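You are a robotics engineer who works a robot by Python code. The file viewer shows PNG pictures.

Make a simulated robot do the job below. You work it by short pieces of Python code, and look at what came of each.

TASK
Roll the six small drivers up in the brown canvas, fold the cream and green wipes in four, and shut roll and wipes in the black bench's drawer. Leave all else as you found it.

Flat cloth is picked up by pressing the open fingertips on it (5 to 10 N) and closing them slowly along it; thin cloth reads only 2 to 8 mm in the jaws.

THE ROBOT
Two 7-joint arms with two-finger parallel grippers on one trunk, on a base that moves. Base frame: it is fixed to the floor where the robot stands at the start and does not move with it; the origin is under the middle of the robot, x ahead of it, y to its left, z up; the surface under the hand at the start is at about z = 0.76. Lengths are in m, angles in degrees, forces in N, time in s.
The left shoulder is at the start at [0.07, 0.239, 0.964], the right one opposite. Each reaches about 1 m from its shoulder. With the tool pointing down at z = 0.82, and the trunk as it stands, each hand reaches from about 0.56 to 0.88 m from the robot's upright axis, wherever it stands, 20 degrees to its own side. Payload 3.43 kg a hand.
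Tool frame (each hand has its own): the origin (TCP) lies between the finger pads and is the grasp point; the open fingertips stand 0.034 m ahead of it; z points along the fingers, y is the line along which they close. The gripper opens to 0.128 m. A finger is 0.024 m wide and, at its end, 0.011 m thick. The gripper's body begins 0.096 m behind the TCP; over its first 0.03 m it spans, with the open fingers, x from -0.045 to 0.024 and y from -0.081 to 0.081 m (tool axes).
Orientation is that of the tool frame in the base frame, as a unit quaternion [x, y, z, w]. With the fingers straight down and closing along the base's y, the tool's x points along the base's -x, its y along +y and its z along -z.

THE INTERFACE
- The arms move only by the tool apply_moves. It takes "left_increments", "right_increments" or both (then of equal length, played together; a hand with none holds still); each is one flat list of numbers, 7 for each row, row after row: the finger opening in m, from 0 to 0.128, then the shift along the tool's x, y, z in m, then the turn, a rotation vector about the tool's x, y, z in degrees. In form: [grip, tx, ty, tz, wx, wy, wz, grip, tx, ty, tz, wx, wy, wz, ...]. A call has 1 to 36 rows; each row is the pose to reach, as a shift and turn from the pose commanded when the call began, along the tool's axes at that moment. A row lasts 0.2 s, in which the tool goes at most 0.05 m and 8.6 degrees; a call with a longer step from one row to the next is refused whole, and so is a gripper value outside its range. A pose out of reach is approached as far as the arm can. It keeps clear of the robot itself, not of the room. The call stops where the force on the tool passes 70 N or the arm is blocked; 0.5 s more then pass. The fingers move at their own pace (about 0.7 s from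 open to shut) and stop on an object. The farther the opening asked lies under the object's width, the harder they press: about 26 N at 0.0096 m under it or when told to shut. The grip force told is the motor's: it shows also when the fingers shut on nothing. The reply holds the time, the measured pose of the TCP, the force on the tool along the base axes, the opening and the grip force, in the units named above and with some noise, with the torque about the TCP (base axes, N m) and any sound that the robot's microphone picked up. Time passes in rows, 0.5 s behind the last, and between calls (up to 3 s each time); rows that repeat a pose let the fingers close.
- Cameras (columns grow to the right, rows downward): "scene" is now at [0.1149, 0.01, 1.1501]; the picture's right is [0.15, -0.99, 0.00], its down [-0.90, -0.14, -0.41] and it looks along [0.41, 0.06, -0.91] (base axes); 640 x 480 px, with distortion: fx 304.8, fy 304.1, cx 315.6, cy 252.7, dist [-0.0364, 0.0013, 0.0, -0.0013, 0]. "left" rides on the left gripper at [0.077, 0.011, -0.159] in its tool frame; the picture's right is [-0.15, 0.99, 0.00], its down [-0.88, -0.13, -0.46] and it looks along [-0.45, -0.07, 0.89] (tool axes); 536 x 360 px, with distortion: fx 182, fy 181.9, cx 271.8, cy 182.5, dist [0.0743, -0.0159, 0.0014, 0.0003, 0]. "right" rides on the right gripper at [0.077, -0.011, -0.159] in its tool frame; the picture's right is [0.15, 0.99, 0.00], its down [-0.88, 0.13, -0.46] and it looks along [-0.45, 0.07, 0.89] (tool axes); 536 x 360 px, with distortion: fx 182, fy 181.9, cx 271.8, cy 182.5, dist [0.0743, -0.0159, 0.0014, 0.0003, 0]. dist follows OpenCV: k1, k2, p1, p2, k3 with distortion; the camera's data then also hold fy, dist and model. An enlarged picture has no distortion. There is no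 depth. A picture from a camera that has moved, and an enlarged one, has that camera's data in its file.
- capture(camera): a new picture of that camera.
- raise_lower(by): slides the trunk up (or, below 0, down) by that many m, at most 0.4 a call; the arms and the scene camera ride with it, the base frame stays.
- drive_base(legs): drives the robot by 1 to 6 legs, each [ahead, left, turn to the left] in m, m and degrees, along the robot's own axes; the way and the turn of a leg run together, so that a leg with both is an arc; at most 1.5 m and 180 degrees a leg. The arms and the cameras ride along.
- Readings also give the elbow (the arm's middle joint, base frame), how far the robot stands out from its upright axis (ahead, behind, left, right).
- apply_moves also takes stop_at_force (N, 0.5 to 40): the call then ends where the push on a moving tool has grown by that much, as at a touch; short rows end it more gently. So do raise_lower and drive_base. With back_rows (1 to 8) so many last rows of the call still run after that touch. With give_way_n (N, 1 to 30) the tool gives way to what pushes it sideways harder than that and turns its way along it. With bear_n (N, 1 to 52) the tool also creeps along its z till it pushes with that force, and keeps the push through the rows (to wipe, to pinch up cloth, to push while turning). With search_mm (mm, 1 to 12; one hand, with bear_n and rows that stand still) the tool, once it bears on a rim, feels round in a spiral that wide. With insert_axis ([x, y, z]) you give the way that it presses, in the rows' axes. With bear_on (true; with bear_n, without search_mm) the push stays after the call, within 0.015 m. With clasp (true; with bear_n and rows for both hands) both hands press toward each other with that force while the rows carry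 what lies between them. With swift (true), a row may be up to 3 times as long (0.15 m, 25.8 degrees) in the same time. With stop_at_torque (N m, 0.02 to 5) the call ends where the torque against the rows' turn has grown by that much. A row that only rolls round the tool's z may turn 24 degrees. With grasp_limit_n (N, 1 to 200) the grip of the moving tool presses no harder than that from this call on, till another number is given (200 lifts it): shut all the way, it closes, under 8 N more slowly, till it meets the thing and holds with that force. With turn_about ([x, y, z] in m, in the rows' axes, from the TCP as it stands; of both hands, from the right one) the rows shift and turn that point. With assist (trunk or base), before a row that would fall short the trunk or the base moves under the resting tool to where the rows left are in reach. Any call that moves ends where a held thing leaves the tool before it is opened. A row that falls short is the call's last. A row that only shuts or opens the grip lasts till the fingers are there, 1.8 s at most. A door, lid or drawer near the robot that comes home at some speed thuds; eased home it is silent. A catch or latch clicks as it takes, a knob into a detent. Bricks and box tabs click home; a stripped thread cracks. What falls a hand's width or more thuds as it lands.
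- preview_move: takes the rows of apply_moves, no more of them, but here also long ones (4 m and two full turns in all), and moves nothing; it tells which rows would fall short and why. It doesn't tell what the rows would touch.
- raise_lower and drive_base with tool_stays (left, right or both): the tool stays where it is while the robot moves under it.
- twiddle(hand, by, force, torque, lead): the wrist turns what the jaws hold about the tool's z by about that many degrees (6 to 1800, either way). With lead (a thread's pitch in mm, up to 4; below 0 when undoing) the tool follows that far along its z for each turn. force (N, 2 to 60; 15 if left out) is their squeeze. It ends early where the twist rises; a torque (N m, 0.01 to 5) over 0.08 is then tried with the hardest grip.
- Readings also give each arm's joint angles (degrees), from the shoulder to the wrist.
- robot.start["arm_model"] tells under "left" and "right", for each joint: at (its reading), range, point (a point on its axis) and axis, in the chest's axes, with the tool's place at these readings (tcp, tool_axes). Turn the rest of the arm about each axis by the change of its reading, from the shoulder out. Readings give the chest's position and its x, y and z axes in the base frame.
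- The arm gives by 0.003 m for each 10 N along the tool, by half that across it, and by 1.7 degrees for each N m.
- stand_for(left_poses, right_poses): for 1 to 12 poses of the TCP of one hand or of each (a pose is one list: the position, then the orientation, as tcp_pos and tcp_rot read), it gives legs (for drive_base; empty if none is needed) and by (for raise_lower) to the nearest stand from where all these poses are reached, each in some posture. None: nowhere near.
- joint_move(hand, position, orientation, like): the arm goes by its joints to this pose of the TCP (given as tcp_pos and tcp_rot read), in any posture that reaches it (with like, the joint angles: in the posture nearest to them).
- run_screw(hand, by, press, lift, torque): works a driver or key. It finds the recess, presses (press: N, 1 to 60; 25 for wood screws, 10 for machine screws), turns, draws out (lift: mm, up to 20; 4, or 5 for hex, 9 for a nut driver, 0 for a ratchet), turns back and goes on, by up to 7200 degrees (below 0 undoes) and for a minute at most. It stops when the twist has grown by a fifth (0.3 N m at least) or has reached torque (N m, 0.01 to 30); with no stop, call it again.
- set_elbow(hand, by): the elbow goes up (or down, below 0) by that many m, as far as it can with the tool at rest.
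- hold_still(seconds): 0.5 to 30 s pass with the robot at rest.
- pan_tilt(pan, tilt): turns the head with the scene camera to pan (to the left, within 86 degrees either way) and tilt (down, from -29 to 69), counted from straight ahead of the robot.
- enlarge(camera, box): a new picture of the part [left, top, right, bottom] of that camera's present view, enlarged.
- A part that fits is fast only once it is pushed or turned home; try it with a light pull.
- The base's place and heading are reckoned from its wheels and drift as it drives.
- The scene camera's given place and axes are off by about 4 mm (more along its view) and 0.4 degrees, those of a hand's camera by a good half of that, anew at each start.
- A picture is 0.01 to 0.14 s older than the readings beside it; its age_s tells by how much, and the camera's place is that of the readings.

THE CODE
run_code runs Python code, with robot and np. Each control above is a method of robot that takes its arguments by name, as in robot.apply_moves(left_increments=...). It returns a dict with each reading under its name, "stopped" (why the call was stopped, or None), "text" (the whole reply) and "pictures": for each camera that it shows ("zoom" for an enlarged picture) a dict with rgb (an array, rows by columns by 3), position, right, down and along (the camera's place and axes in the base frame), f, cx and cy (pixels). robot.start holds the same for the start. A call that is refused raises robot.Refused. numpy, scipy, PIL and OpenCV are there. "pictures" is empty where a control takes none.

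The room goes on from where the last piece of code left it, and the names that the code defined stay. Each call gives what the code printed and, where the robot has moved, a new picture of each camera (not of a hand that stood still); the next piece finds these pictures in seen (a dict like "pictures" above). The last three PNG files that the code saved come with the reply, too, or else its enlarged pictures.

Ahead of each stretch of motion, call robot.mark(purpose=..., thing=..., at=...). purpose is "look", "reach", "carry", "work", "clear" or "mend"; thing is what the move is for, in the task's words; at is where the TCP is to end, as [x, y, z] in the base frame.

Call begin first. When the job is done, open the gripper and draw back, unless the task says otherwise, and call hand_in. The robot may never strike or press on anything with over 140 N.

Request:
begin()

```text
The code runs in /workdir/runs/start0.
t: 0.0
left_tcp_pos: [0.5404, 0.2838, 0.8502]
left_tcp_rot: [0.001, 1.0, 0.0, -0.001]
left_force: [0.0, 0.0, 0.0]
left_torque: [0.0, 0.0, 0.0]
left_opening: 0.128
left_grasp_force: 0.0
left_joint angles: [82.7, 48.5, -59.1, 112.7, 95.4, -115.2, 64.0]
left_elbow: [0.375, 0.542, 0.942]
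right_tcp_pos: [0.5551, -0.1156, 0.9046]
right_tcp_rot: [0.0, 1.0, -0.001, -0.001]
right_force: [0.0, 0.0, 0.0]
right_torque: [0.0, 0.0, 0.0]
right_opening: 0.128
right_grasp_force: 0.0
right_joint angles: [92.4, 27.0, -64.4, 104.0, 99.0, -115.3, 79.5]
right_elbow: [0.464, -0.407, 0.995]
trunk travel left (down, up): [-0.444, 0.496]
robot x, y, heading: [-0.002, 0.0008, 0.1]
stands out: [0.6, 0.3, 0.63, 0.48]
chest position: [0.0041, 0.0007, 0.9639]
chest axes: [[1.0, 0.0, -0.0043], [0.0, 1.0, -0.0007], [0.0043, 0.0007, 1.0]]
head pan, tilt: [8.8, 65.4]
at 0 s; pictures: scene, right, left
```

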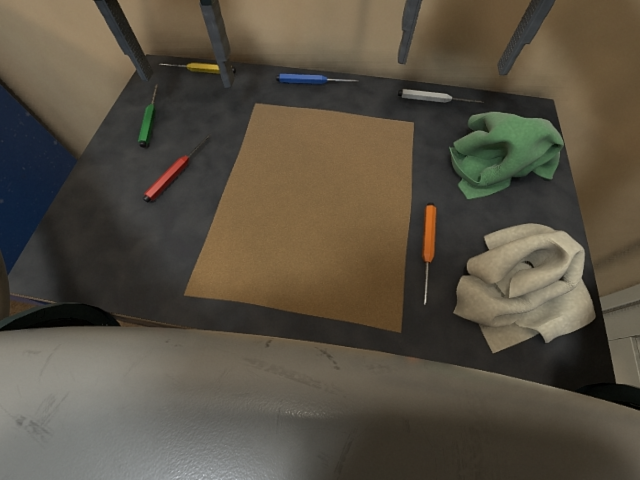

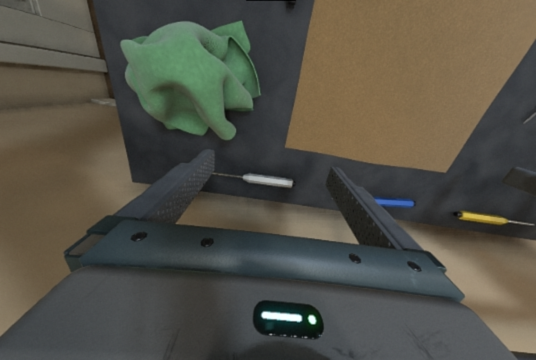

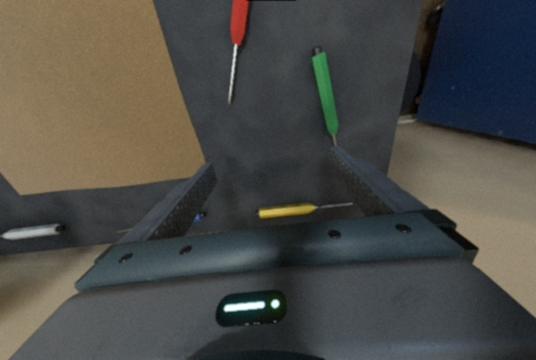

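```python
print(robot.start.keys())
for k,v in robot.start.items():
    if k not in ('pictures','text'): print(k, v)
for c,p in robot.start['pictures'].items():
    print(c,{k:(v if k!='rgb' else v.shape) for k,v in p.items()})
import os; print(os.getcwd(), os.listdir('.'))
r=robot.enlarge(camera='scene',box=[320,70,620,295])
print({k:(v if k!='rgb' else v.shape) for k,v in r['pictures']['zoom'].items()})
r=robot.enlarge(camera='scene',box=[380,190,620,370])
r=robot.enlarge(camera='scene',box=[100,40,380,250])
```

```text
dict_keys(['stopped', 'text', 't', 'left_tcp_pos', 'left_tcp_rot', 'left_force', 'left_torque', 'left_opening', 'left_grasp_force', 'left_joint angles', 'left_elbow', 'right_tcp_pos', 'right_tcp_rot', 'right_force', 'right_torque', 'right_opening', 'right_grasp_force', 'right_joint angles', 'right_elbow', 'trunk travel left (down, up)', 'robot x, y, heading', 'stands out', 'chest position', 'chest axes', 'head pan, tilt', 'pictures', 'arm_model'])
stopped None
t 0.0
left_tcp_pos [0.5404, 0.2838, 0.8502]
left_tcp_rot [0.001, 1.0, 0.0, -0.001]
left_force [0.0, 0.0, 0.0]
left_torque [0.0, 0.0, 0.0]
left_opening 0.128
left_grasp_force 0.0
left_joint angles [82.7, 48.5, -59.1, 112.7, 95.4, -115.2, 64.0]
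left_elbow [0.375, 0.542, 0.942]
right_tcp_pos [0.5551, -0.1156, 0.9046]
right_tcp_rot [0.0, 1.0, -0.001, -0.001]
right_force [0.0, 0.0, 0.0]
right_torque [0.0, 0.0, 0.0]
right_opening 0.128
right_grasp_force 0.0
right_joint angles [92.4, 27.0, -64.4, 104.0, 99.0, -115.3, 79.5]
right_elbow [0.464, -0.407, 0.995]
trunk travel left (down, up) [-0.444, 0.496]
robot x, y, heading [-0.002, 0.0008, 0.1]
stands out [0.6, 0.3, 0.63, 0.48]
chest position [0.0041, 0.0007, 0.9639]
chest axes [[1.0, 0.0, -0.0043], [0.0, 1.0, -0.0007], [0.0043, 0.0007, 1.0]]
head pan, tilt [8.8, 65.4]
arm_model {'left': {'at': [82.72, 48.47, -59.06, 112.69, 95.38, -115.25, 63.97], 'range': [[-66.0, 170.0], [-23.0, 147.0], [-147.0, 147.0], [2.0, 144.0], [-164.0, 164.0], [-115.0, 115.0], [-172.0, 172.0]], 'point': [[0.0659, 0.1626, 0.0008], [0.0659, 0.2388, 0.0008], [0.1504, 0.335, -0.0096], [0.3706, 0.5409, -0.0197], [0.4415, 0.4687, 0.0295], [0.5313, 0.2824, 0.1277], [0.5317, 0.2825, 0.0727]], 'axis': [[0.0, -1.0, -0.0007], [0.1225, -0.0007, 0.9925], [-0.658, -0.7487, 0.0807], [0.2769, -0.3403, -0.8986], [-0.3922, 0.8137, -0.429], [-0.8993, -0.4372, -0.0072], [-0.0076, -0.0007, 1.0]], 'slides': [False, False, False, False, False, False, False], 'tcp': [0.5331, 0.2826, -0.1083], 'tool_axes': [[-1.0, 0.0018, -0.0076], [0.0018, 1.0, 0.0007], [0.0076, 0.0007, -1.0]]}, 'right': {'at': [92.45, 26.95, -64.45, 103.99, 99.03, -115.27, 79.49], 'range': [[-66.0, 170.0], [-23.0, 147.0], [-147.0, 147.0], [2.0, 144.0], [-164.0, 164.0], [-115.0, 115.0], [-172.0, 172.0]], 'point': [[0.0659, -0.1639, 0.0005], [0.0659, -0.2401, 0.0005], [0.1803, -0.2984, 0.0058], [0.46, -0.408, 0.033], [0.5086, -0.3202, 0.0839], [0.5456, -0.1166, 0.1817], [0.546, -0.1167, 0.1267]], 'axis': [[0.0, -1.0, -0.0007], [0.047, 0.0007, -0.9989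], [0.8904, -0.4533, 0.0416], [-0.2377, -0.3851, 0.8917], [0.1614, 0.8896, 0.4272], [0.9833, -0.182, 0.0075], [0.0075, -0.001, -1.0]], 'slides': [False, False, False, False, False, False, False], 'tcp': [0.5473, -0.1168, -0.0543], 'tool_axes': [[-1.0, -0.0004, -0.0075], [-0.0004, 1.0, -0.001], [0.0075, -0.001, -1.0]]}}
scene {'position': array([0.1149, 0.01  , 1.1501]), 'right': array([ 0.1528, -0.9883,  0.    ]), 'down': array([-0.9006, -0.1393, -0.4117]), 'along': array([ 0.4068,  0.0629, -0.9113]), 'f': 304.8, 'cx': 315.6, 'cy': 252.7, 'fy': 304.1, 'dist': array([-0.0364,  0.0013,  0.    , -0.0013,  0.    ]), 'model': 'radial', 'age_s': 0.039, 'rgb': (480, 640, 3)}
right {'position': array([ 0.4791, -0.1266,  1.0631]), 'right': array([-0.1473,  0.9891, -0.0033]), 'down': array([0.8806, 0.1327, 0.455 ]), 'along': array([ 0.4505,  0.0641, -0.8905]), 'f': 182.0, 'cx': 271.8, 'cy': 182.5, 'fy': 181.9, 'dist': array([ 0.0743, -0.0159,  0.0014,  0.0003,  0.    ]), 'model': 'radial', 'age_s': 0.054, 'rgb': (360, 536, 3)}
left {'position': array([0.4644, 0.2948, 1.0092]), 'right': array([ 0.1477,  0.9891, -0.0016]), 'down': array([ 0.8803, -0.1307,  0.456 ]), 'along': array([ 0.4508, -0.0687, -0.89  ]), 'f': 182.0, 'cx': 271.8, 'cy': 182.5, 'fy': 181.9, 'dist': array([ 0.0743, -0.0159,  0.0014,  0.0003,  0.    ]), 'model': 'radial', 'age_s': 0.035, 'rgb': (360, 536, 3)}
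/workdir/runs/start0 ['now.json', '.link', '.new', '.mark', '.shown', 'printed.txt', 'pics']
{'position': array([0.1149, 0.01  , 1.1501]), 'right': array([ 0.1528, -0.9883,  0.    ]), 'down': array([-0.9006, -0.1393, -0.4117]), 'along': array([ 0.4068,  0.0629, -0.9113]), 'f': 612.6, 'cx': -9.0, 'cy': 390.3, 'age_s': 0.039, 'rgb': (480, 640, 3)}
at 0 s; pictures: 002_zoom.png, 003_zoom.png, 004_zoom.png
```

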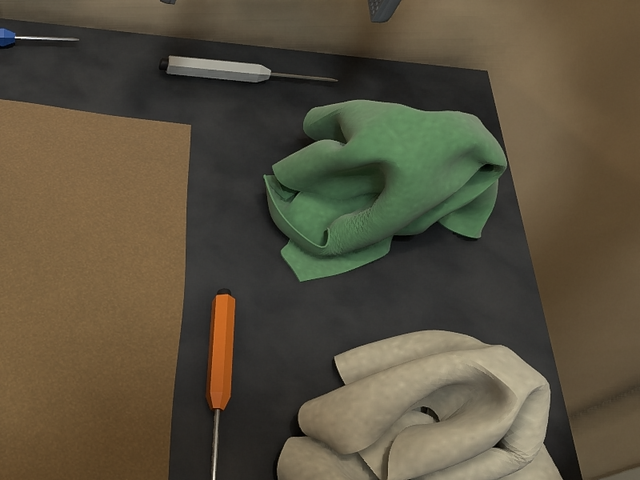

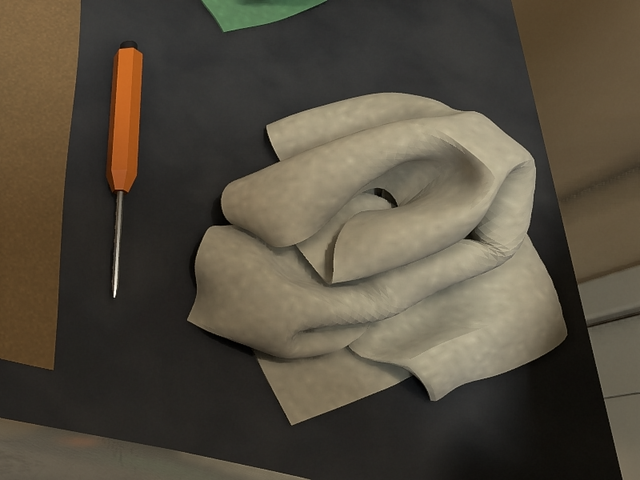

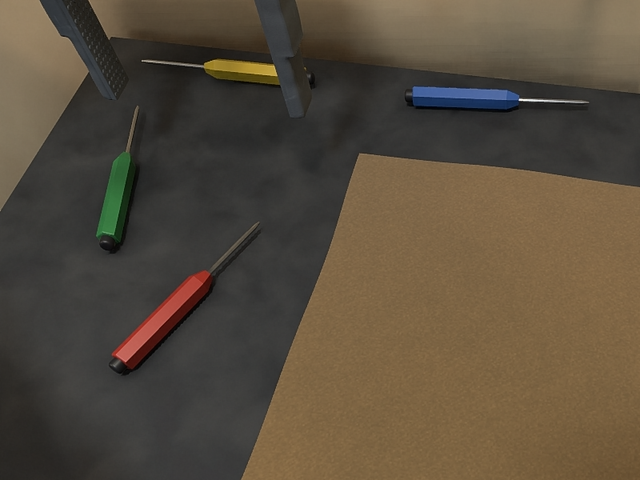

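```python
import cv2, json
from PIL import Image, ImageDraw
from scipy.spatial.transform import Rotation as R, Slerp
np.set_printoptions(precision=4,suppress=True,linewidth=150)
def Kd(p):
    K=np.array([[p['f'],0,p['cx']],[0,p.get('fy',p['f']),p['cy']],[0,0,1.]])
    d=np.array(p.get('dist',np.zeros(5)),float)
    return K,d
def ray(p,uv):
    K,d=Kd(p)
    n=cv2.undistortPointsIter(np.array(uv,float).reshape(-1,1,2),K,d,None,None,(3,100,1e-9)).reshape(-1,2)
    D=n[:,:1]*p['right']+n[:,1:]*p['down']+p['along']
    return D/np.linalg.norm(D,axis=1,keepdims=True)
def onz(p,uv,z=0.76):
    D=ray(p,uv); t=(z-p['position'][2])/D[:,2]
    return p['position']+D*t[:,None]
def proj(p,X):
    K,d=Kd(p); X=np.array(X,float).reshape(-1,3)-p['position']
    C=np.stack([X@p['right'],X@p['down'],X@p['along']],1)
    x=C[:,0]/C[:,2]; y=C[:,1]/C[:,2]; r2=x*x+y*y
    rad=1+d[0]*r2+d[1]*r2*r2+d[4]*r2**3
    xd=x*rad+2*d[2]*x*y+d[3]*(r2+2*x*x); yd=y*rad+d[2]*(r2+2*y*y)+2*d[3]*x*y
    uv=np.stack([K[0,0]*xd+K[0,2],K[1,1]*yd+K[1,2]],1)
    uv[(C[:,2]<=0.01)|(r2>4.0)]=-1e4
    return uv
def tri(obs):
    A=np.zeros((3,3)); b=np.zeros(3)
    for p,uv in obs:
        d=ray(p,[uv])[0]; M=np.eye(3)-np.outer(d,d); A+=M; b+=M@p['position']
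    X=np.linalg.solve(A,b)
    err=[np.linalg.norm(np.cross(X-p['position'],ray(p,[uv])[0])) for p,uv in obs]
    return X,np.array(err)
def topdown(ps,z=0.76,x=(0.1,0.8),y=(-0.45,0.55),s=1000,name=None,grid=0.05):
    if isinstance(ps,dict): ps=[ps]
    H=int(round((x[1]-x[0])*s)); W=int(round((y[1]-y[0])*s))
    xs=x[1]-np.arange(H)/s; ys=y[1]-np.arange(W)/s
    X=np.stack([np.repeat(xs,W),np.tile(ys,H),np.full(H*W,z)],1)
    out=np.zeros((H,W,3),np.uint8)
    for p in ps:
        uv=proj(p,X).astype(np.float32).reshape(H,W,2)
        im=cv2.remap(np.ascontiguousarray(p['rgb']),uv[...,0].copy(),uv[...,1].copy(),cv2.INTER_CUBIC)
        h,w=p['rgb'].shape[:2]
        m=(uv[...,0]>=1)&(uv[...,0]<w-2)&(uv[...,1]>=1)&(uv[...,1]<h-2)
        out[m]=im[m]
    I=Image.fromarray(out); d=ImageDraw.Draw(I,'RGBA')
    if grid:
        for gx in np.arange(np.ceil(x[0]/grid-1e-6)*grid,x[1]+1e-6,grid):
            r=(x[1]-gx)*s; d.line([(0,r),(W,r)],fill=(255,255,255,50)); d.text((2,r),'%.2f'%gx,fill=(255,255,0,255))
        for gy in np.arange(np.ceil(y[0]/grid-1e-6)*grid,y[1]+1e-6,grid):
            c=(y[1]-gy)*s; d.line([(c,0),(c,H)],fill=(255,255,255,50)); d.text((c+1,2),'%.2f'%gy,fill=(0,255,255,255))
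    if name: I.save(name)
    return out
S0=robot.start['pictures']
topdown(S0['scene'],name='td.png')
print('bench',onz(S0['scene'],[(147,55),(553,99),(613,383),(8,292),(130,318)]))
print('canvas',onz(S0['scene'],[(255,103),(414,123),(402,332),(185,294)]))
for nm,a,b in [('c1',(414,123),(286,147)),('c2',(255,103),(449,172))]:
    print(nm,tri([(S0['scene'],a),(S0['right'],b)]))
print(tri([(S0['scene'],(414,123)),(S0['right'],(286,147))]))
print(tri([(S0['scene'],(255,103)),(S0['right'],(449,172)),(S0['left'],(199,177))]))
```

```text
bench [[ 0.6794  0.4487  0.76  ]
 [ 0.6766 -0.3617  0.76  ]
 [ 0.1714 -0.3503  0.76  ]
 [ 0.1659  0.4449  0.76  ]
 [ 0.1603  0.2603  0.76  ]]
canvas [[ 0.5698  0.1923  0.76  ]
 [ 0.5643 -0.0964  0.76  ]
 [ 0.1968 -0.0879  0.76  ]
 [ 0.2027  0.1994  0.76  ]]
c1 (array([ 0.5596, -0.0934,  0.7652]), array([0.002, 0.002]))
c2 (array([0.5657, 0.1906, 0.7633]), array([0.0002, 0.0002]))
(array([ 0.5596, -0.0934,  0.7652]), array([0.002, 0.002]))
(array([0.559 , 0.181 , 0.7739]), array([0.0067, 0.0039, 0.0046]))
at 0 s; pictures: td.png
```

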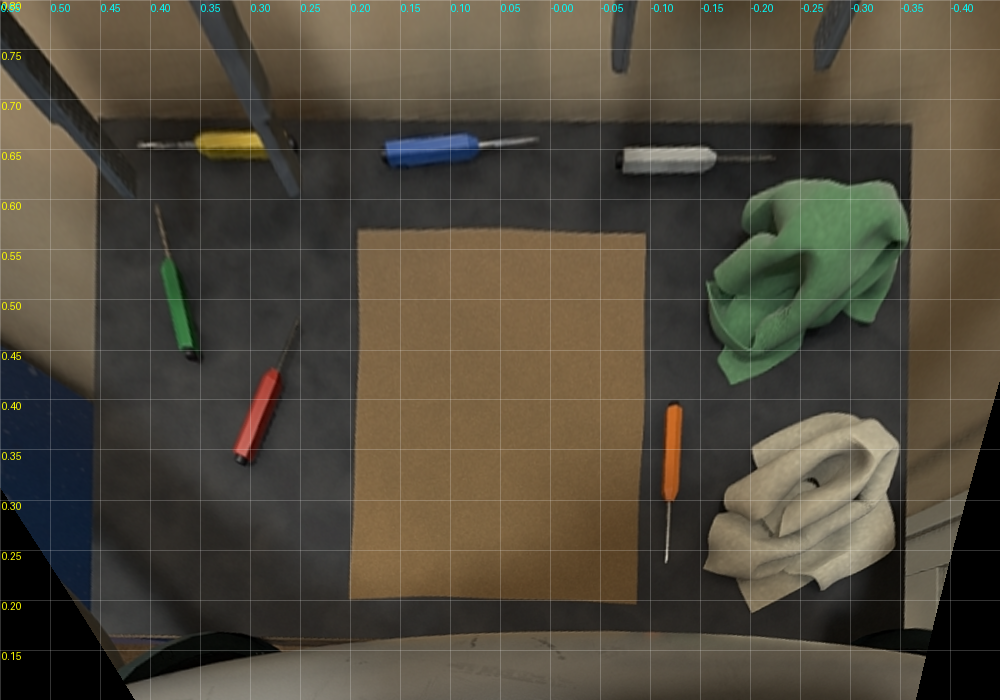

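```python
Z1=robot.enlarge(camera='scene',box=[520,240,640,400])['pictures']['zoom']
Z2=robot.enlarge(camera='scene',box=[0,70,200,340])['pictures']['zoom']
Z3=robot.enlarge(camera='left',box=[340,0,536,220])['pictures']['zoom']
print(onz(S0['scene'],[(602,318),(640,303),(600,298),(640,284)],0.0))
print(onz(S0['right'],[(0,95),(110,103)],0.0))
print(onz(S0['left'],[(400,122),(415,120),(536,145)],0.0))
```

```text
[[ 0.5222 -1.0616  0.    ]
 [ 0.608  -1.239   0.    ]
 [ 0.6053 -1.0716  0.    ]
 [ 0.693  -1.2623  0.    ]]
[[ 0.7332 -1.4527  0.    ]
 [ 0.6844 -0.9432  0.    ]]
[[0.725  0.9224 0.    ]
 [0.7272 0.9929 0.    ]
 [0.9577 1.6147 0.    ]]
at 0 s; pictures: 005_zoom.png, 006_zoom.png, 007_zoom.png
```

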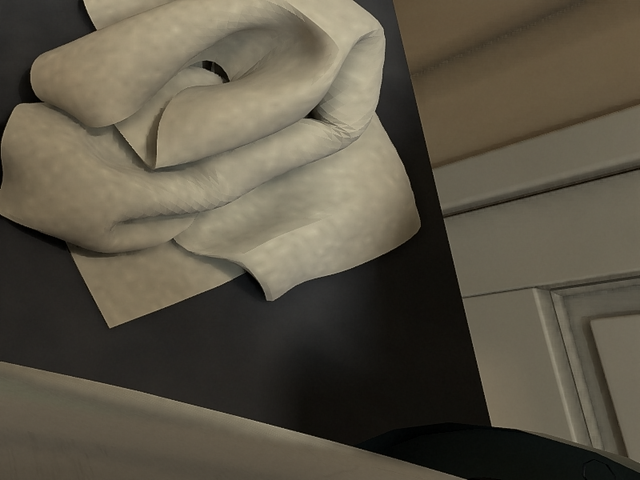

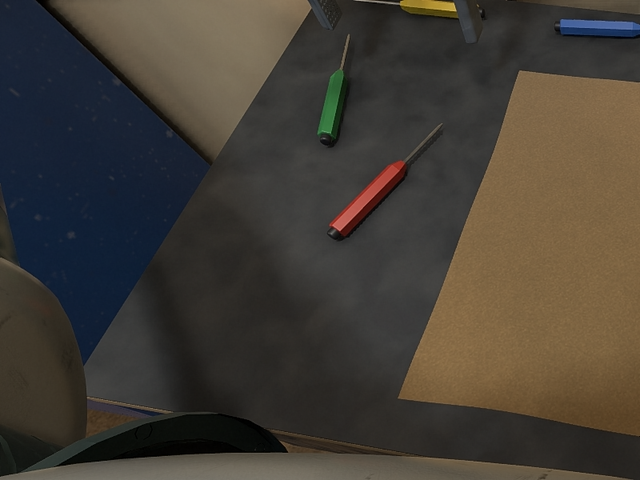

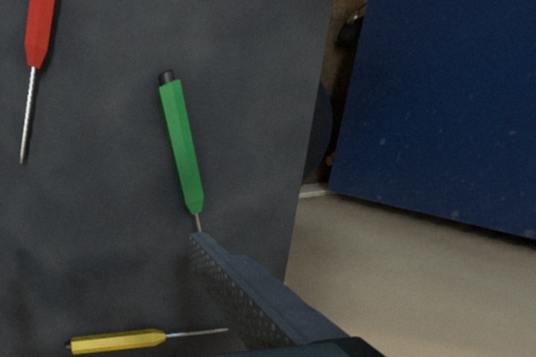

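```python
from scipy.optimize import least_squares
AM=robot.start['arm_model']
def fk(h,q,full=False):
    m=AM[h]; Rm=np.eye(3); t=np.zeros(3); pts=[]
    for i in range(7):
        a=np.array(m['axis'][i]); a=a/np.linalg.norm(a); p=np.array(m['point'][i])
        pts.append(Rm@p+t)
        Ri=R.from_rotvec(a*np.radians(q[i]-m['at'][i])).as_matrix()
        t=t+Rm@(p-Ri@p); Rm=Rm@Ri
    P=Rm@np.array(m['tcp'])+t; O=Rm@np.array(m['tool_axes']).T
    return (P,O,np.array(pts)) if full else (P,O)
def ik(h,P,O,q0=None,w=0.0005):
    m=AM[h]; lo,hi=np.array(m['range']).T
    q0=np.clip(np.array(m['at'] if q0 is None else q0,float),lo+0.6,hi-0.6)
    def f(q):
        p,o=fk(h,q)
        return np.r_[(p-P)*100,R.from_matrix(o@O.T).as_rotvec()*20,w*(q-q0)]
    s=least_squares(f,q0,bounds=(lo+0.5,hi-0.5),max_nfev=60)
    return s.x,np.linalg.norm(s.fun[:6])
RD=np.array([[-1,0,0],[0,1,0],[0,0,-1.]])
def ori(yaw=0,pitch=0,roll=0):
    # yaw about vertical from the start orientation; then pitch>0: fingers point ahead (+x); roll>0: fingers point to the left (+y)
    return R.from_euler('x',roll,degrees=True).as_matrix()@R.from_euler('y',-pitch,degrees=True).as_matrix()@R.from_euler('z',yaw,degrees=True).as_matrix()@RD
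print(ori(0,30)[:,2],ori(0,0,30)[:,2],ori(90)[:,0])
for up in (0.15,0.25,0.35):
    print('up',up)
    for h,y,yaw in (('left',0.07,-90),('left',0.07,90)):
        for pitch in (-45,0,45):
            s=''
            for x in np.arange(0.25,0.8,0.05):
                q,e=ik(h,np.array([x,y,0.80-0.964-up]),ori(yaw,pitch))
                s+=' %.2f:%s'%(x,'ok' if e<0.1 else '--')
            print(h,yaw,pitch,s)
```

```text
[ 0.5    0.    -0.866] [ 0.     0.5   -0.866] [-0. -1.  0.]
up 0.15
left -90 -45  0.25:ok 0.30:ok 0.35:ok 0.40:ok 0.45:ok 0.50:ok 0.55:ok 0.60:ok 0.65:-- 0.70:-- 0.75:--
left -90 0  0.25:-- 0.30:-- 0.35:ok 0.40:ok 0.45:ok 0.50:ok 0.55:ok 0.60:ok 0.65:ok 0.70:ok 0.75:ok
left -90 45  0.25:-- 0.30:-- 0.35:-- 0.40:-- 0.45:-- 0.50:ok 0.55:ok 0.60:ok 0.65:ok 0.70:ok 0.75:ok
left 90 -45  0.25:ok 0.30:ok 0.35:ok 0.40:ok 0.45:ok 0.50:ok 0.55:ok 0.60:ok 0.65:-- 0.70:-- 0.75:--
left 90 0  0.25:-- 0.30:-- 0.35:-- 0.40:-- 0.45:-- 0.50:ok 0.55:ok 0.60:ok 0.65:ok 0.70:ok 0.75:ok
left 90 45  0.25:-- 0.30:-- 0.35:-- 0.40:-- 0.45:-- 0.50:ok 0.55:ok 0.60:ok 0.65:ok 0.70:ok 0.75:ok
up 0.25
left -90 -45  0.25:ok 0.30:ok 0.35:ok 0.40:ok 0.45:ok 0.50:ok 0.55:ok 0.60:ok 0.65:-- 0.70:-- 0.75:--
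left -90 0  0.25:-- 0.30:ok 0.35:ok 0.40:ok 0.45:ok 0.50:ok 0.55:ok 0.60:ok 0.65:ok 0.70:ok 0.75:ok
left -90 45  0.25:-- 0.30:-- 0.35:ok 0.40:ok 0.45:ok 0.50:ok 0.55:ok 0.60:ok 0.65:ok 0.70:ok 0.75:ok
left 90 -45  0.25:ok 0.30:ok 0.35:ok 0.40:ok 0.45:ok 0.50:ok 0.55:ok 0.60:ok 0.65:-- 0.70:-- 0.75:--
left 90 0  0.25:-- 0.30:-- 0.35:-- 0.40:-- 0.45:ok 0.50:ok 0.55:ok 0.60:ok 0.65:ok 0.70:ok 0.75:ok
left 90 45  0.25:-- 0.30:-- 0.35:ok 0.40:ok 0.45:ok 0.50:ok 0.55:ok 0.60:ok 0.65:ok 0.70:ok 0.75:ok
up 0.35
left -90 -45  0.25:ok 0.30:ok 0.35:ok 0.40:ok 0.45:ok 0.50:ok 0.55:ok 0.60:-- 0.65:-- 0.70:-- 0.75:--
left -90 0  0.25:ok 0.30:ok 0.35:ok 0.40:ok 0.45:ok 0.50:ok 0.55:ok 0.60:ok 0.65:ok 0.70:ok 0.75:ok
left -90 45  0.25:ok 0.30:ok 0.35:ok 0.40:ok 0.45:ok 0.50:ok 0.55:ok 0.60:ok 0.65:ok 0.70:ok 0.75:ok
left 90 -45  0.25:ok 0.30:ok 0.35:ok 0.40:ok 0.45:ok 0.50:ok 0.55:ok 0.60:-- 0.65:-- 0.70:-- 0.75:--
left 90 0  0.25:ok 0.30:ok 0.35:ok 0.40:ok 0.45:ok 0.50:ok 0.55:ok 0.60:ok 0.65:ok 0.70:ok 0.75:ok
left 90 45  0.25:ok 0.30:ok 0.35:ok 0.40:ok 0.45:ok 0.50:ok 0.55:ok 0.60:ok 0.65:ok 0.70:ok 0.75:ok
at 0 s; pictures: none, as the robot has not moved
```

```python
LAST=robot.start
def brief(r,hands=('left','right')):
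    print('t',r['t'],'stopped',r['stopped'],'base',r['robot x, y, heading'],'chest',r['chest position'])
    for h in hands:
        if h+'_tcp_pos' in r:
            print(' ',h,r[h+'_tcp_pos'],r[h+'_tcp_rot'],'F',r[h+'_force'],'open',r[h+'_opening'],'g',r[h+'_grasp_force'],'q',r[h+'_joint angles'],'elb',r[h+'_elbow'])
robot.mark(purpose='reach',thing='six small drivers',at=[0.44,0.284,1.17])
r=robot.drive_base(legs=[[-0.10,0,0]]); print(r['text'])
r=robot.raise_lower(by=0.32); brief(r); LAST=r
```

```text
t: 1.8
left_tcp_pos: [0.4395, 0.2849, 0.85]
left_tcp_rot: [0.0, 1.0, -0.001, -0.001]
left_force: [0.5, 0.4, -0.3]
left_torque: [-0.09, 0.09, 0.0]
left_opening: 0.128
left_grasp_force: 0.1
left_joint angles: [82.7, 48.5, -59.0, 112.7, 95.4, -115.2, 64.0]
left_elbow: [0.273, 0.542, 0.942]
right_tcp_pos: [0.4553, -0.1145, 0.9046]
right_tcp_rot: [-0.001, 1.0, -0.002, -0.001]
right_force: [0.3, 0.5, -0.3]
right_torque: [-0.09, 0.05, 0.01]
right_opening: 0.128
right_grasp_force: 0.2
right_joint angles: [92.5, 26.9, -64.5, 103.9, 99.1, -115.3, 79.5]
right_elbow: [0.365, -0.406, 0.995]
trunk travel left (down, up): [-0.444, 0.496]
robot x, y, heading: [-0.1002, 0.0011, 0.3]
stands out: [0.6, 0.3, 0.63, 0.48]
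chest position: [-0.096, 0.0006, 0.9639]
chest axes: [[1.0, 0.0022, -0.0045], [-0.0022, 1.0, -0.0007], [0.0045, 0.0007, 1.0]]
head pan, tilt: [8.8, 65.4]
t 6.3 stopped None base [-0.1001, 0.0011, 0.3] chest [-0.0946, 0.0008, 1.283]
  left [0.4403, 0.2849, 1.1694] [0.0, 1.0, -0.001, -0.001] F [0.0, 0.2, -0.8] open 0.128 g 0.0 q [82.7, 48.5, -59.1, 112.8, 95.5, -115.2, 64.1] elb [0.273, 0.542, 1.261]
  right [0.4562, -0.1146, 1.2242] [-0.001, 1.0, -0.002, -0.001] F [-0.4, 0.3, -0.3] open 0.128 g 0.0 q [92.5, 27.0, -64.4, 104.0, 99.2, -115.4, 79.5] elb [0.365, -0.407, 1.315]
at 6 s; pictures: scene, right, left
```

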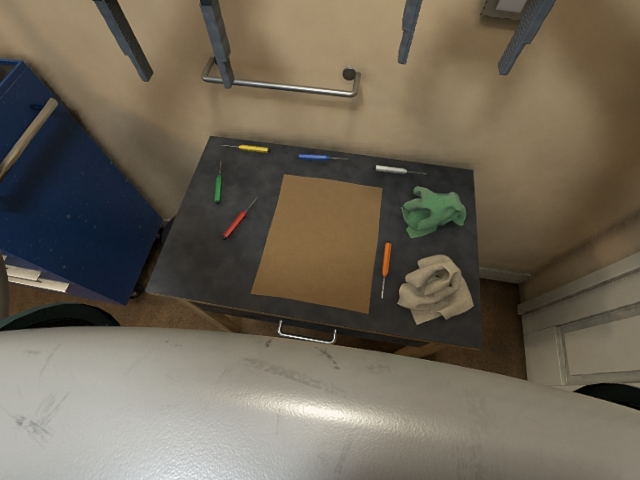

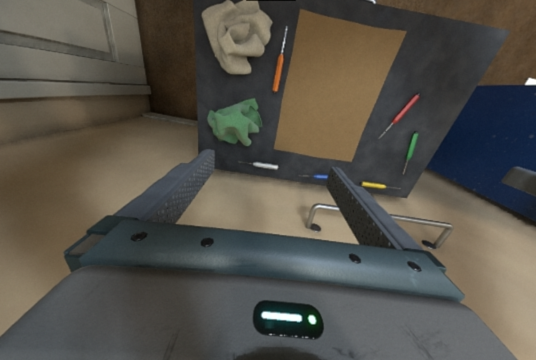

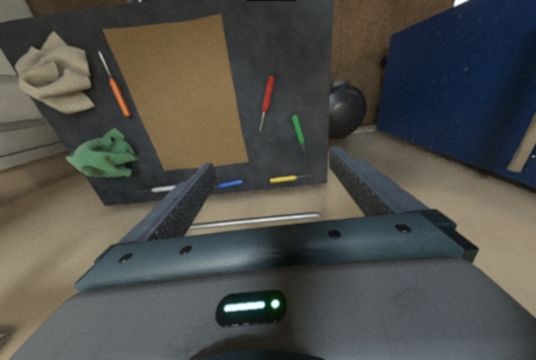

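```python
S1=dict(seen)
print(tri([(S1['scene'],(356,94)),(S1['right'],(312,206))]))
print(tri([(S1['scene'],(204,78)),(S1['right'],(449,226)),(S1['left'],(319,215))]))
print('mount',tri([(S1['scene'],(349,74)),(S1['right'],(316,228))]))
for a,b,c in [((284,174),(352,162),(248,163)),((383,187),(275,149),(163,170)),((369,313),(300,9),(103,29)),((251,293),(406,31),(221,14))]:
    print(tri([(S1['scene'],a),(S1['right'],b),(S1['left'],c)]))
Za=robot.enlarge(camera='scene',box=[180,270,460,380])['pictures']['zoom']
Zb=robot.enlarge(camera='scene',box=[190,120,330,250])['pictures']['zoom']
Zc=robot.enlarge(camera='scene',box=[290,140,490,320])['pictures']['zoom']
```

```text
(array([0.625 , 0.0132, 0.9998]), array([0.0013, 0.0013]))
(array([0.6269, 0.3647, 0.9994]), array([0.0042, 0.0021, 0.0024]))
mount (array([0.6869, 0.0371, 1.0042]), array([0.0005, 0.0005]))
(array([0.5663, 0.1875, 0.7641]), array([0.0028, 0.0022, 0.002 ]))
(array([ 0.5545, -0.0922,  0.7721]), array([0.0034, 0.0049, 0.0052]))
(array([ 0.1975, -0.0849,  0.7555]), array([0.0041, 0.0033, 0.0048]))
(array([0.2038, 0.199 , 0.7549]), array([0.0003, 0.0022, 0.0025]))
at 6 s; pictures: 011_zoom.png, 012_zoom.png, 013_zoom.png
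```

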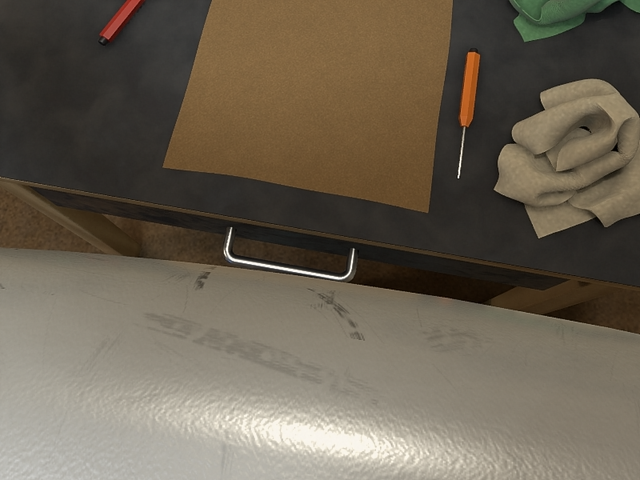

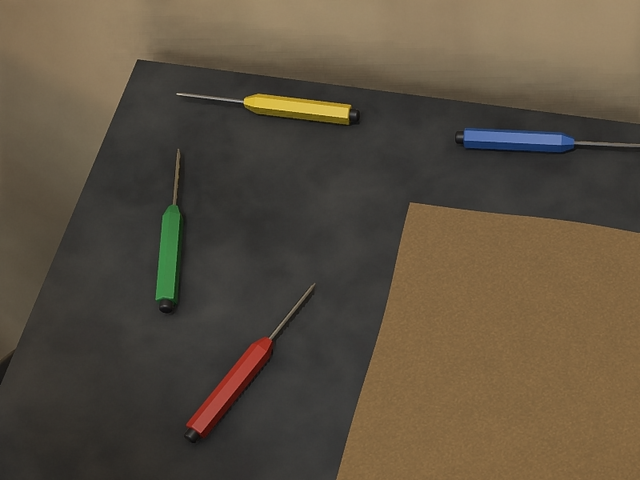

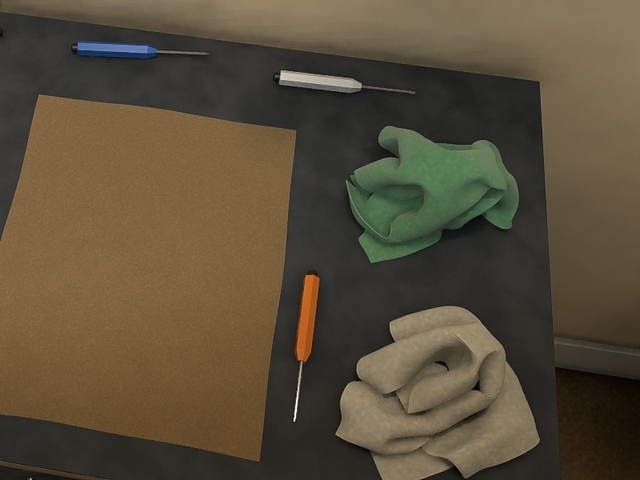

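```python
D={}
for nm,Z,b,f,t in [('yellow',Zb,(359,117),(243,101),(177,95)),('green',Zb,(166,308),(175,205),(179,149)),('red',Zb,(189,438),(271,338),(315,284)),
                 ('blue',Zc,(71,49),(158,52),(209,54)),('white',Zc,(273,77),(362,87),(415,93)),('orange',Zc,(313,270),(302,362),(295,422))]:
    X=onz(Z,[b,f,t],0.768); D[nm]=X
    d=X[2]-X[0]
    print(nm,X[:,:2].round(4).tolist(),'len',np.linalg.norm(d).round(3),'handle',np.linalg.norm(X[1]-X[0]).round(3),'ang',np.degrees(np.arctan2(d[1],d[0])).round(1))
print('width',np.linalg.norm(np.diff(onz(Zc,[(300,315),(317,317)],0.768),axis=0)))
s=S0['scene']
for nm,uv in dict(yellow=[(235,70),(186,66),(160,64)],green=[(143,145),(152,104),(157,85)],red=[(146,199),(189,156),(210,138)],blue=[(277,78),(328,80),(358,81)],white=[(399,93),(452,99),(484,102)],orange=[(431,203),(428,262),(425,304)]).items():
    print(nm,onz(s,uv,0.768)[:,:2].round(4).tolist())
print('right cam',onz(S0['right'],[(294,184),(242,177)],0.768),onz(S0['right'],[(455,214),(508,221)],0.768))
print('left cam',onz(S0['left'],[(258,213),(317,207),(353,204),(316,47),(334,137),(236,45),(229,104)],0.768))

def pose(h,r=None):
    r=r or LAST
    return np.array(r[h+'_tcp_pos'],float),R.from_quat(r[h+'_tcp_rot']).as_matrix()
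GRIP={'left':0.128,'right':0.128}; CMD={}
def ang(A,B): return np.degrees(np.linalg.norm(R.from_matrix(A.T@B).as_rotvec()))
def lerp(a,b,t):
    return (a[0]+(b[0]-a[0])*t, a[1]@R.from_rotvec(R.from_matrix(a[1].T@b[1]).as_rotvec()*t).as_matrix(), a[2]+(b[2]-a[2])*t)
def dense(start,wps,blend=0.35):
    # wps: (P,O,grip[,speed]) ; corners rounded; returns samples and their speed factors
    K=[start]+[(np.array(w[0],float),w[1],w[2]) for w in wps]; sp=[(w[3] if len(w)>3 else 1.0) for w in wps]
    L=[max(np.linalg.norm(K[i+1][0]-K[i][0]),ang(K[i][1],K[i+1][1])/172,1e-5) for i in range(len(wps))]
    out=[K[0]]; v=[sp[0]]; n=len(wps)
    cut=[0]+[blend*min(L[i],L[i+1]) for i in range(n-1)]+[0]
    for i in range(n):
        t0=cut[i]/L[i]; t1=1-cut[i+1]/L[i]
        for t in np.linspace(t0,t1,21)[1:]: out.append(lerp(K[i],K[i+1],t)); v.append(sp[i])
        if i<n-1:
            a=out[-1]; c=lerp(K[i+1],K[i+2],cut[i+1]/L[i+1])
            for t in np.linspace(0,1,13)[1:]:
                out.append(lerp(lerp(a,K[i+1],t),lerp(K[i+1],c,t),t)); v.append(1/((1-t)/sp[i]+t/sp[i+1]))
    return out,v
def effort(S,v):
    e=[max(np.linalg.norm(S[i+1][0]-S[i][0])/0.046,ang(S[i][1],S[i+1][1])/8.0,abs(S[i+1][2]-S[i][2])/0.04,1e-6)/v[i+1] for i in range(len(S)-1)]
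    return np.r_[0,np.cumsum(e)]
def sample(S,E,n):
    # trapezoid timing over n rows
    w=np.ones(n)
    if n>=4: w[0]=0.55; w[-1]=0.45
    u=np.cumsum(w)/w.sum()*E[-1]; out=[]
    for x in u:
        i=min(np.searchsorted(E,x,side='right')-1,len(S)-2)
        out.append(lerp(S[i],S[i+1],min(1,(x-E[i])/(E[i+1]-E[i]))))
    return out
def rows_of(start,samples):
    P0,O0=start[0],start[1]; rows=[]
    for P,O,g in samples:
        rows+=[float(np.clip(g,0,0.128))]+list(map(float,O0.T@(P-P0)))+list(map(float,np.degrees(R.from_matrix(O0.T@O).as_rotvec())))
    return rows
def plan(left=None,right=None,cmd=False,blend=0.35,n=None,hold=0):
    W={h:w for h,w in (('left',left),('right',right)) if w}; tmp={}
    for h,w in W.items():
        st=(*(CMD[h] if cmd else pose(h)),GRIP[h]); S,v=dense(st,w,blend); tmp[h]=(st,S,effort(S,v))
    m=max(t[2][-1] for t in tmp.values())
    N=n or (int(np.ceil(m))+ (1 if m>2.9 else 0)); N=max(N,1)
    out={}
    for h,(st,S,E) in tmp.items():
        sm=sample(S,E,N); out[h]=(st,sm+[sm[-1]]*hold)
    return out
def preview(pl):
    N=len(next(iter(pl.values()))[1]); step=int(np.ceil(N/36))
    r=robot.preview_move(**{h+'_increments':rows_of(st,sm[::-1][::step][::-1]) for h,(st,sm) in pl.items()})
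    print('preview',N,'rows:',r['text']); return r
def run(pl,quiet=False,**kw):
    global LAST
    N=len(next(iter(pl.values()))[1]); k=int(np.ceil(N/36)); sz=int(np.ceil(N/k)); i=0
    while i<N:
        a={h+'_increments':rows_of(st if i==0 else sm[i-1],sm[i:i+sz]) for h,(st,sm) in pl.items()}
        r=robot.apply_moves(**a,**kw); LAST={**LAST,**r}
        for h,(st,sm) in pl.items():
            e=sm[min(i+sz,N)-1]; GRIP[h]=e[2]; CMD[h]=(e[0],e[1]) if not r['stopped'] else pose(h)
        i+=sz
        if r['stopped']: break
    if not quiet:
        brief(LAST,pl.keys())
        for h,(st,sm) in pl.items():
            P,O=pose(h); print('   err',h,((P-sm[-1][0])*1000).round(1),round(ang(O,sm[-1][1]),1))
        ex=[l for l in r['text'].split('\n') if not any(l.startswith(x) for x in ('t:','left_','right_','trunk t','robot x','stands out','chest','head pan'))]
        if ex: print('   ',ex)
    return r
def go(left=None,right=None,cmd=False,blend=0.35,n=None,hold=0,quiet=False,**kw):
    return run(plan(left,right,cmd,blend,n,hold),quiet=quiet,**kw)
def tip(T,O): return np.array(T,float)-0.034*O[:,2]   # TCP for the fingertips' middle at T
```

```text
yellow [[0.6383, 0.245], [0.6402, 0.3431], [0.638, 0.3987]] len 0.154 handle 0.098 ang 90.1
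green [[0.4348, 0.3479], [0.5285, 0.3684], [0.5832, 0.381]] len 0.152 handle 0.096 ang 12.6
red [[0.3317, 0.3005], [0.4214, 0.2637], [0.4731, 0.2426]] len 0.153 handle 0.097 ang -22.3
blue [[0.6276, 0.1632], [0.6385, 0.0659], [0.6445, 0.0089]] len 0.155 handle 0.098 ang -83.7
white [[0.6232, -0.0646], [0.6246, -0.1622], [0.6253, -0.2198]] len 0.155 handle 0.098 ang -89.2
orange [[0.391, -0.1218], [0.2932, -0.1172], [0.2346, -0.1145]] len 0.157 handle 0.098 ang 177.3
width 0.016204961192068802
yellow [[0.6447, 0.2489], [0.6438, 0.3479], [0.6434, 0.4019]]
green [[0.4367, 0.3507], [0.5325, 0.3734], [0.583, 0.384]]
red [[0.3346, 0.3034], [0.4247, 0.2657], [0.4674, 0.2434]]
blue [[0.6331, 0.1637], [0.6421, 0.0677], [0.6483, 0.0116]]
white [[0.6277, -0.066], [0.6285, -0.1629], [0.6313, -0.2214]]
orange [[0.3927, -0.122], [0.2951, -0.1175], [0.2353, -0.1139]]
right cam [[ 0.6254 -0.0648  0.768 ]
 [ 0.6254 -0.1598  0.768 ]] [[0.6424 0.2434 0.768 ]
 [0.6418 0.3427 0.768 ]]
left cam [[0.6383 0.2458 0.768 ]
 [0.6403 0.3407 0.768 ]
 [0.6423 0.3958 0.768 ]
 [0.435  0.3457 0.768 ]
 [0.5324 0.3663 0.768 ]
 [0.4208 0.263  0.768 ]
 [0.4738 0.2409 0.768 ]]
at 6 s; pictures: none, as the robot has not moved
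```

```python
DR=dict(yellow=((0.640,0.2455),90),blue=((0.630,0.163),-84),white=((0.625,-0.065),-89.3),green=((0.435,0.347),12.6),red=((0.332,0.301),-22.5),orange=((0.3915,-0.122),177.2))
def u_(a): return np.array([np.cos(np.radians(a)),np.sin(np.radians(a)),0])
def gp(nm,d=0.028,z=0.76): b,a=DR[nm]; return np.array([b[0],b[1],z])+u_(a)*d
OL=ori(-22.5); OR_=ori(-2.8)
pl=plan(left=[(tip(gp('red',z=0.80),OL),OL,0.04)],right=[(tip(gp('orange',z=0.80),OR_),OR_,0.036)])
r=preview(pl)
```

```text
preview 10 rows: every row is in reach
at 6 s; pictures: scene
```

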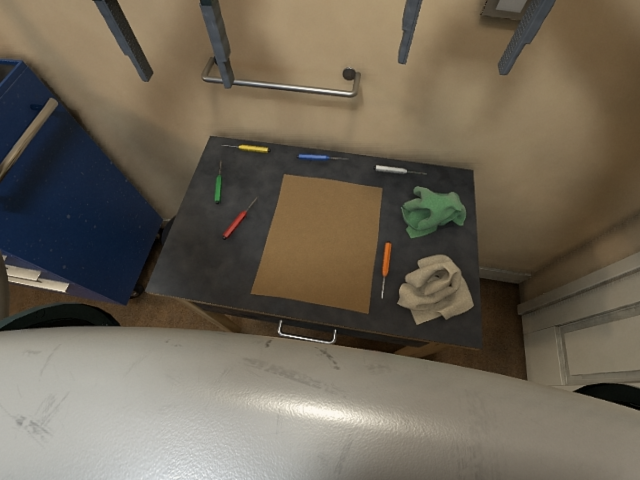

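```python
robot.mark(purpose='reach',thing='red and orange drivers',at=list(tip(gp('red',z=0.80),OL)))
r=run(pl); print(r.keys(), r['pictures'].keys())
```

```text
t 9.6 stopped None base [-0.1001, 0.0011, 0.3] chest [-0.0956, 0.0008, 1.2836]
  left [0.3569, 0.2897, 0.8359] [0.193, 0.981, -0.002, 0.0] F [0.3, 0.8, -1.4] open 0.0405 g 0.0 q [59.0, 56.5, -87.0, 121.1, 63.2, -79.3, 44.3] elb [0.195, 0.579, 1.15]
  right [0.3616, -0.1208, 0.835] [0.023, 1.0, 0.0, 0.003] F [0.1, 0.5, -0.1] open 0.0365 g 0.1 q [68.5, 33.8, -99.2, 118.2, 63.5, -80.5, 90.9] elb [0.317, -0.45, 1.142]
   err left [-1.  -0.6  1.9] 0.3
   err right [-1.9 -0.2  1. ] 0.4
    ["left joints allow a turn about the tool's z of: [220.0, -130.0]", "right joints allow a turn about the tool's z of: [100.0, -280.0]"]
dict_keys(['stopped', 'text', 't', 'left_tcp_pos', 'left_tcp_rot', 'left_force', 'left_torque', 'left_opening', 'left_grasp_force', 'left_joint angles', 'left_elbow', 'right_tcp_pos', 'right_tcp_rot', 'right_force', 'right_torque', 'right_opening', 'right_grasp_force', 'right_joint angles', 'right_elbow', "left joints allow a turn about the tool's z of", "right joints allow a turn about the tool's z of", 'trunk travel left (down, up)', 'robot x, y, heading', 'stands out', 'chest position', 'chest axes', 'head pan, tilt', 'pictures']) dict_keys([])
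at 10 s; pictures: scene, right, left
```

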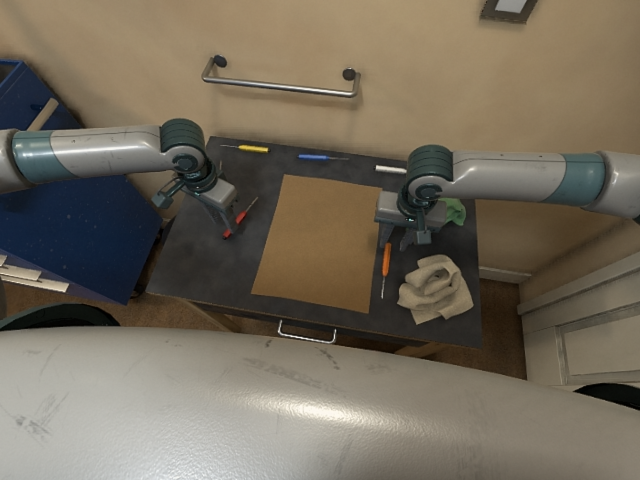

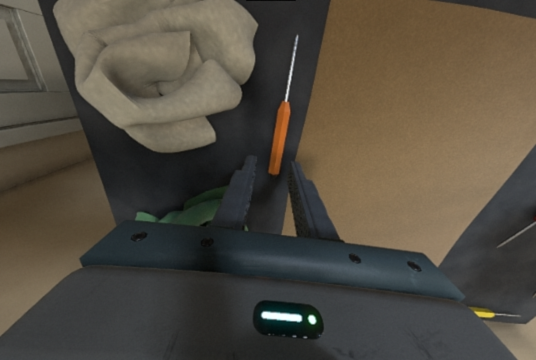

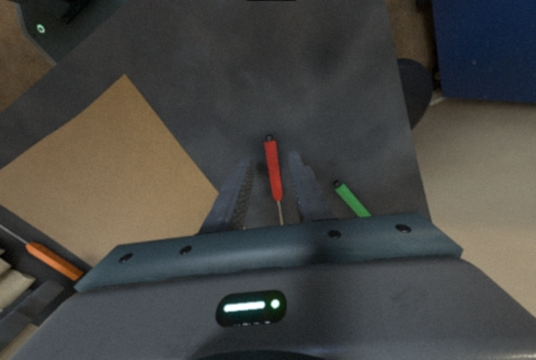

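```python
S2=dict(seen)
print('orange',onz(S2['right'],[(273,175),(286,101),(297,35)],0.767))
print('red',onz(S2['left'],[(269,135),(279,201)],0.767))
print('canvas near-left',onz(S2['left'],[(125,74)],0.761))
ZL=robot.enlarge(camera='scene',box=[130,100,290,250])['pictures']['zoom']
ZR=robot.enlarge(camera='scene',box=[345,130,505,280])['pictures']['zoom']
def draw_hand(Z,h,name,P=None,O=None,g=None):
    if P is None: P,O=pose(h)
    g=LAST[h+'_opening'] if g is None else g
    I=Image.fromarray(Z['rgb']); d=ImageDraw.Draw(I)
    def poly(pts,c):
        uv=proj(Z,P+np.array(pts)@O.T); d.line([tuple(x) for x in uv]+[tuple(uv[0])],fill=c)
    for z in (-0.096,-0.126): poly([(-0.045,-0.081,z),(0.024,-0.081,z),(0.024,0.081,z),(-0.045,0.081,z)],'yellow')
    for s in (-1,1): poly([(-0.012,s*g/2,0.034),(0.012,s*g/2,0.034),(0.012,s*(g/2+0.011),0.034),(-0.012,s*(g/2+0.011),0.034)],'red')
    for z in (-0.18,-0.236): poly([(0.05*np.cos(a),0.05*np.sin(a),z) for a in np.linspace(0,6.28,24)],'cyan')
    I.save(name)
draw_hand(ZL,'left','a.png'); draw_hand(ZR,'right','b.png')
```

```text
orange [[ 0.3892 -0.1165  0.767 ]
 [ 0.2965 -0.1116  0.767 ]
 [ 0.2396 -0.1092  0.767 ]]
red [[0.3329 0.2994 0.767 ]
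 [0.4237 0.2622 0.767 ]]
canvas near-left [[0.2027 0.1987 0.761 ]]
at 10 s; pictures: a.png, b.png
```

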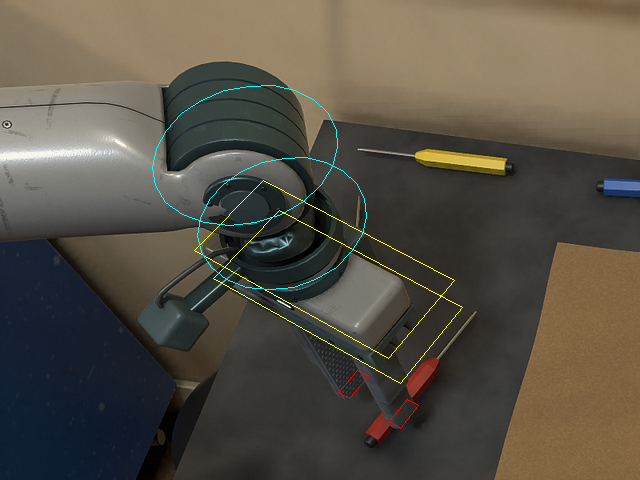

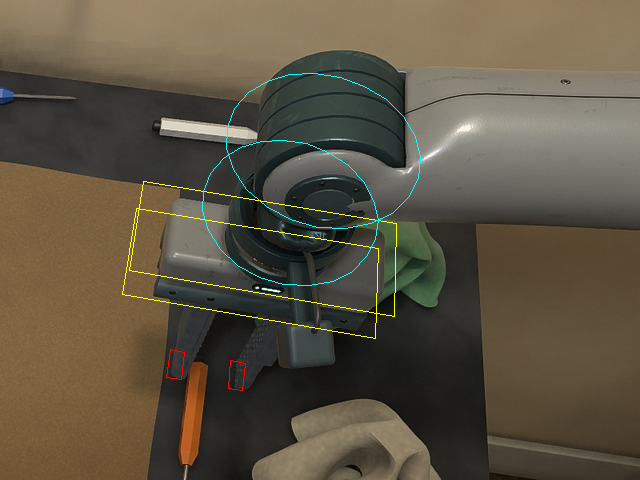

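```python
HL=robot.enlarge(camera='left',box=[215,120,335,210])['pictures']['zoom']
HR=robot.enlarge(camera='right',box=[215,120,335,210])['pictures']['zoom']
draw_hand(HL,'left','a.png'); draw_hand(HR,'right','b.png')
```

```text
at 10 s; pictures: a.png, b.png
```

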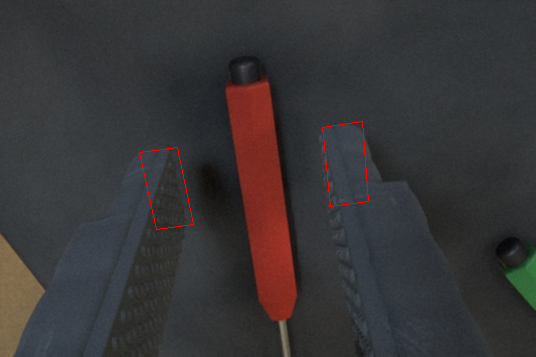

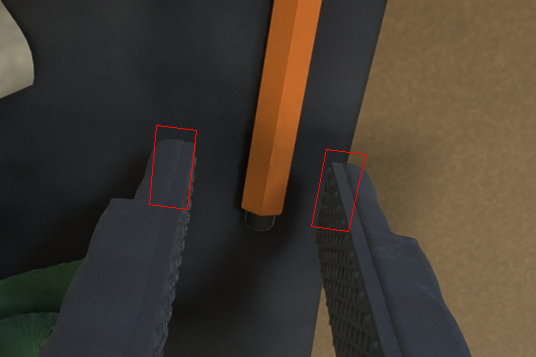

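```python
print(onz(HR,[(262,212),(283,100),(297,0)],0.767))
print(onz(ZR,[(199,365),(193,410),(187,465)],0.767))
print(onz(HL,[(245,66),(262,190),(282,320)],0.767))
print(onz(ZL,[(369,444),(437,358),(476,311)],0.767))
print('canvas edge R',onz(HR,[(388,0),(352,150)],0.761),onz(ZR,[(160,340),(149,478)],0.761))
print(pose('right'),HR['position'],HR['right'],HR['along'])
```

```text
[[ 0.387  -0.1162  0.767 ]
 [ 0.3475 -0.1137  0.767 ]
 [ 0.3169 -0.1131  0.767 ]]
[[ 0.3832 -0.1214  0.767 ]
 [ 0.3421 -0.119   0.767 ]
 [ 0.2944 -0.1172  0.767 ]]
[[0.3349 0.2985 0.767 ]
 [0.3738 0.2819 0.767 ]
 [0.4227 0.2619 0.767 ]]
[[0.3322 0.3003 0.767 ]
 [0.422  0.2654 0.767 ]
 [0.4748 0.2434 0.767 ]]
canvas edge R [[ 0.3149 -0.085   0.761 ]
 [ 0.3638 -0.0881  0.761 ]] [[ 0.4047 -0.0889  0.761 ]
 [ 0.2813 -0.0895  0.761 ]]
(array([ 0.3616, -0.1208,  0.835 ]), array([[-0.9989,  0.046 ,  0.006 ],
       [ 0.046 ,  0.9989, -0.0001],
       [-0.006 ,  0.0001, -1.    ]])) [ 0.2842 -0.1285  0.9932] [-0.1016  0.9948 -0.0018] [ 0.4581  0.0451 -0.8877]
at 10 s; pictures: none, as the robot has not moved
```

```python
DR['red']=((0.333,0.2995),-22.3); DR['orange']=((0.391,-0.1192),177.0)
OL=ori(-22.3); OR_=ori(-3.0)
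robot.mark(purpose='reach',thing='red and orange drivers',at=list(tip(gp('red',z=0.762),OL)))
r=go(left=[(tip(gp('red',z=0.753),OL),OL,0.036)],right=[(tip(gp('orange',z=0.755),OR_),OR_,0.034)],n=10,stop_at_force=4)
for h in ('left','right'):
    P,O=pose(h); print(h,'tip',P+0.034*O[:,2])
```

```text
t 12.3 stopped stopped in row 10 (left hand): the force on the tool changed by as much as was asked; the commanded pose now lies on the row's line, as far along as the tool got base [-0.1001, 0.0011, 0.3] chest [-0.0955, 0.0007, 1.2834]
  left [0.3583, 0.2897, 0.7944] [0.197, 0.98, 0.0, -0.002] F [-0.3, -0.1, 0.6] open 0.0375 g 0.6 q [55.5, 54.6, -88.1, 116.8, 59.8, -76.3, 42.7] elb [0.195, 0.571, 1.129]
  right [0.3631, -0.1183, 0.7953] [0.027, 1.0, 0.001, -0.002] F [0.0, 0.0, 0.2] open 0.0335 g 0.1 q [64.9, 32.7, -100.0, 113.8, 60.6, -78.0, 89.4] elb [0.311, -0.443, 1.119]
   err left [-0.6  0.8  7.4] 0.5
   err right [ 0.1 -0.6  6.3] 0.3
    ["left joints allow a turn about the tool's z of: [230.0, -160.0]", "right joints allow a turn about the tool's z of: [110.0, -280.0]", "stopped in row 10 (left hand): the force on the tool changed by as much as was asked; the commanded pose now lies on the row's line, as far along as the tool got"]
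left tip [0.3582 0.2897 0.7604]
right tip [ 0.363  -0.1182  0.7613]
at 12 s; pictures: scene, right, left
```

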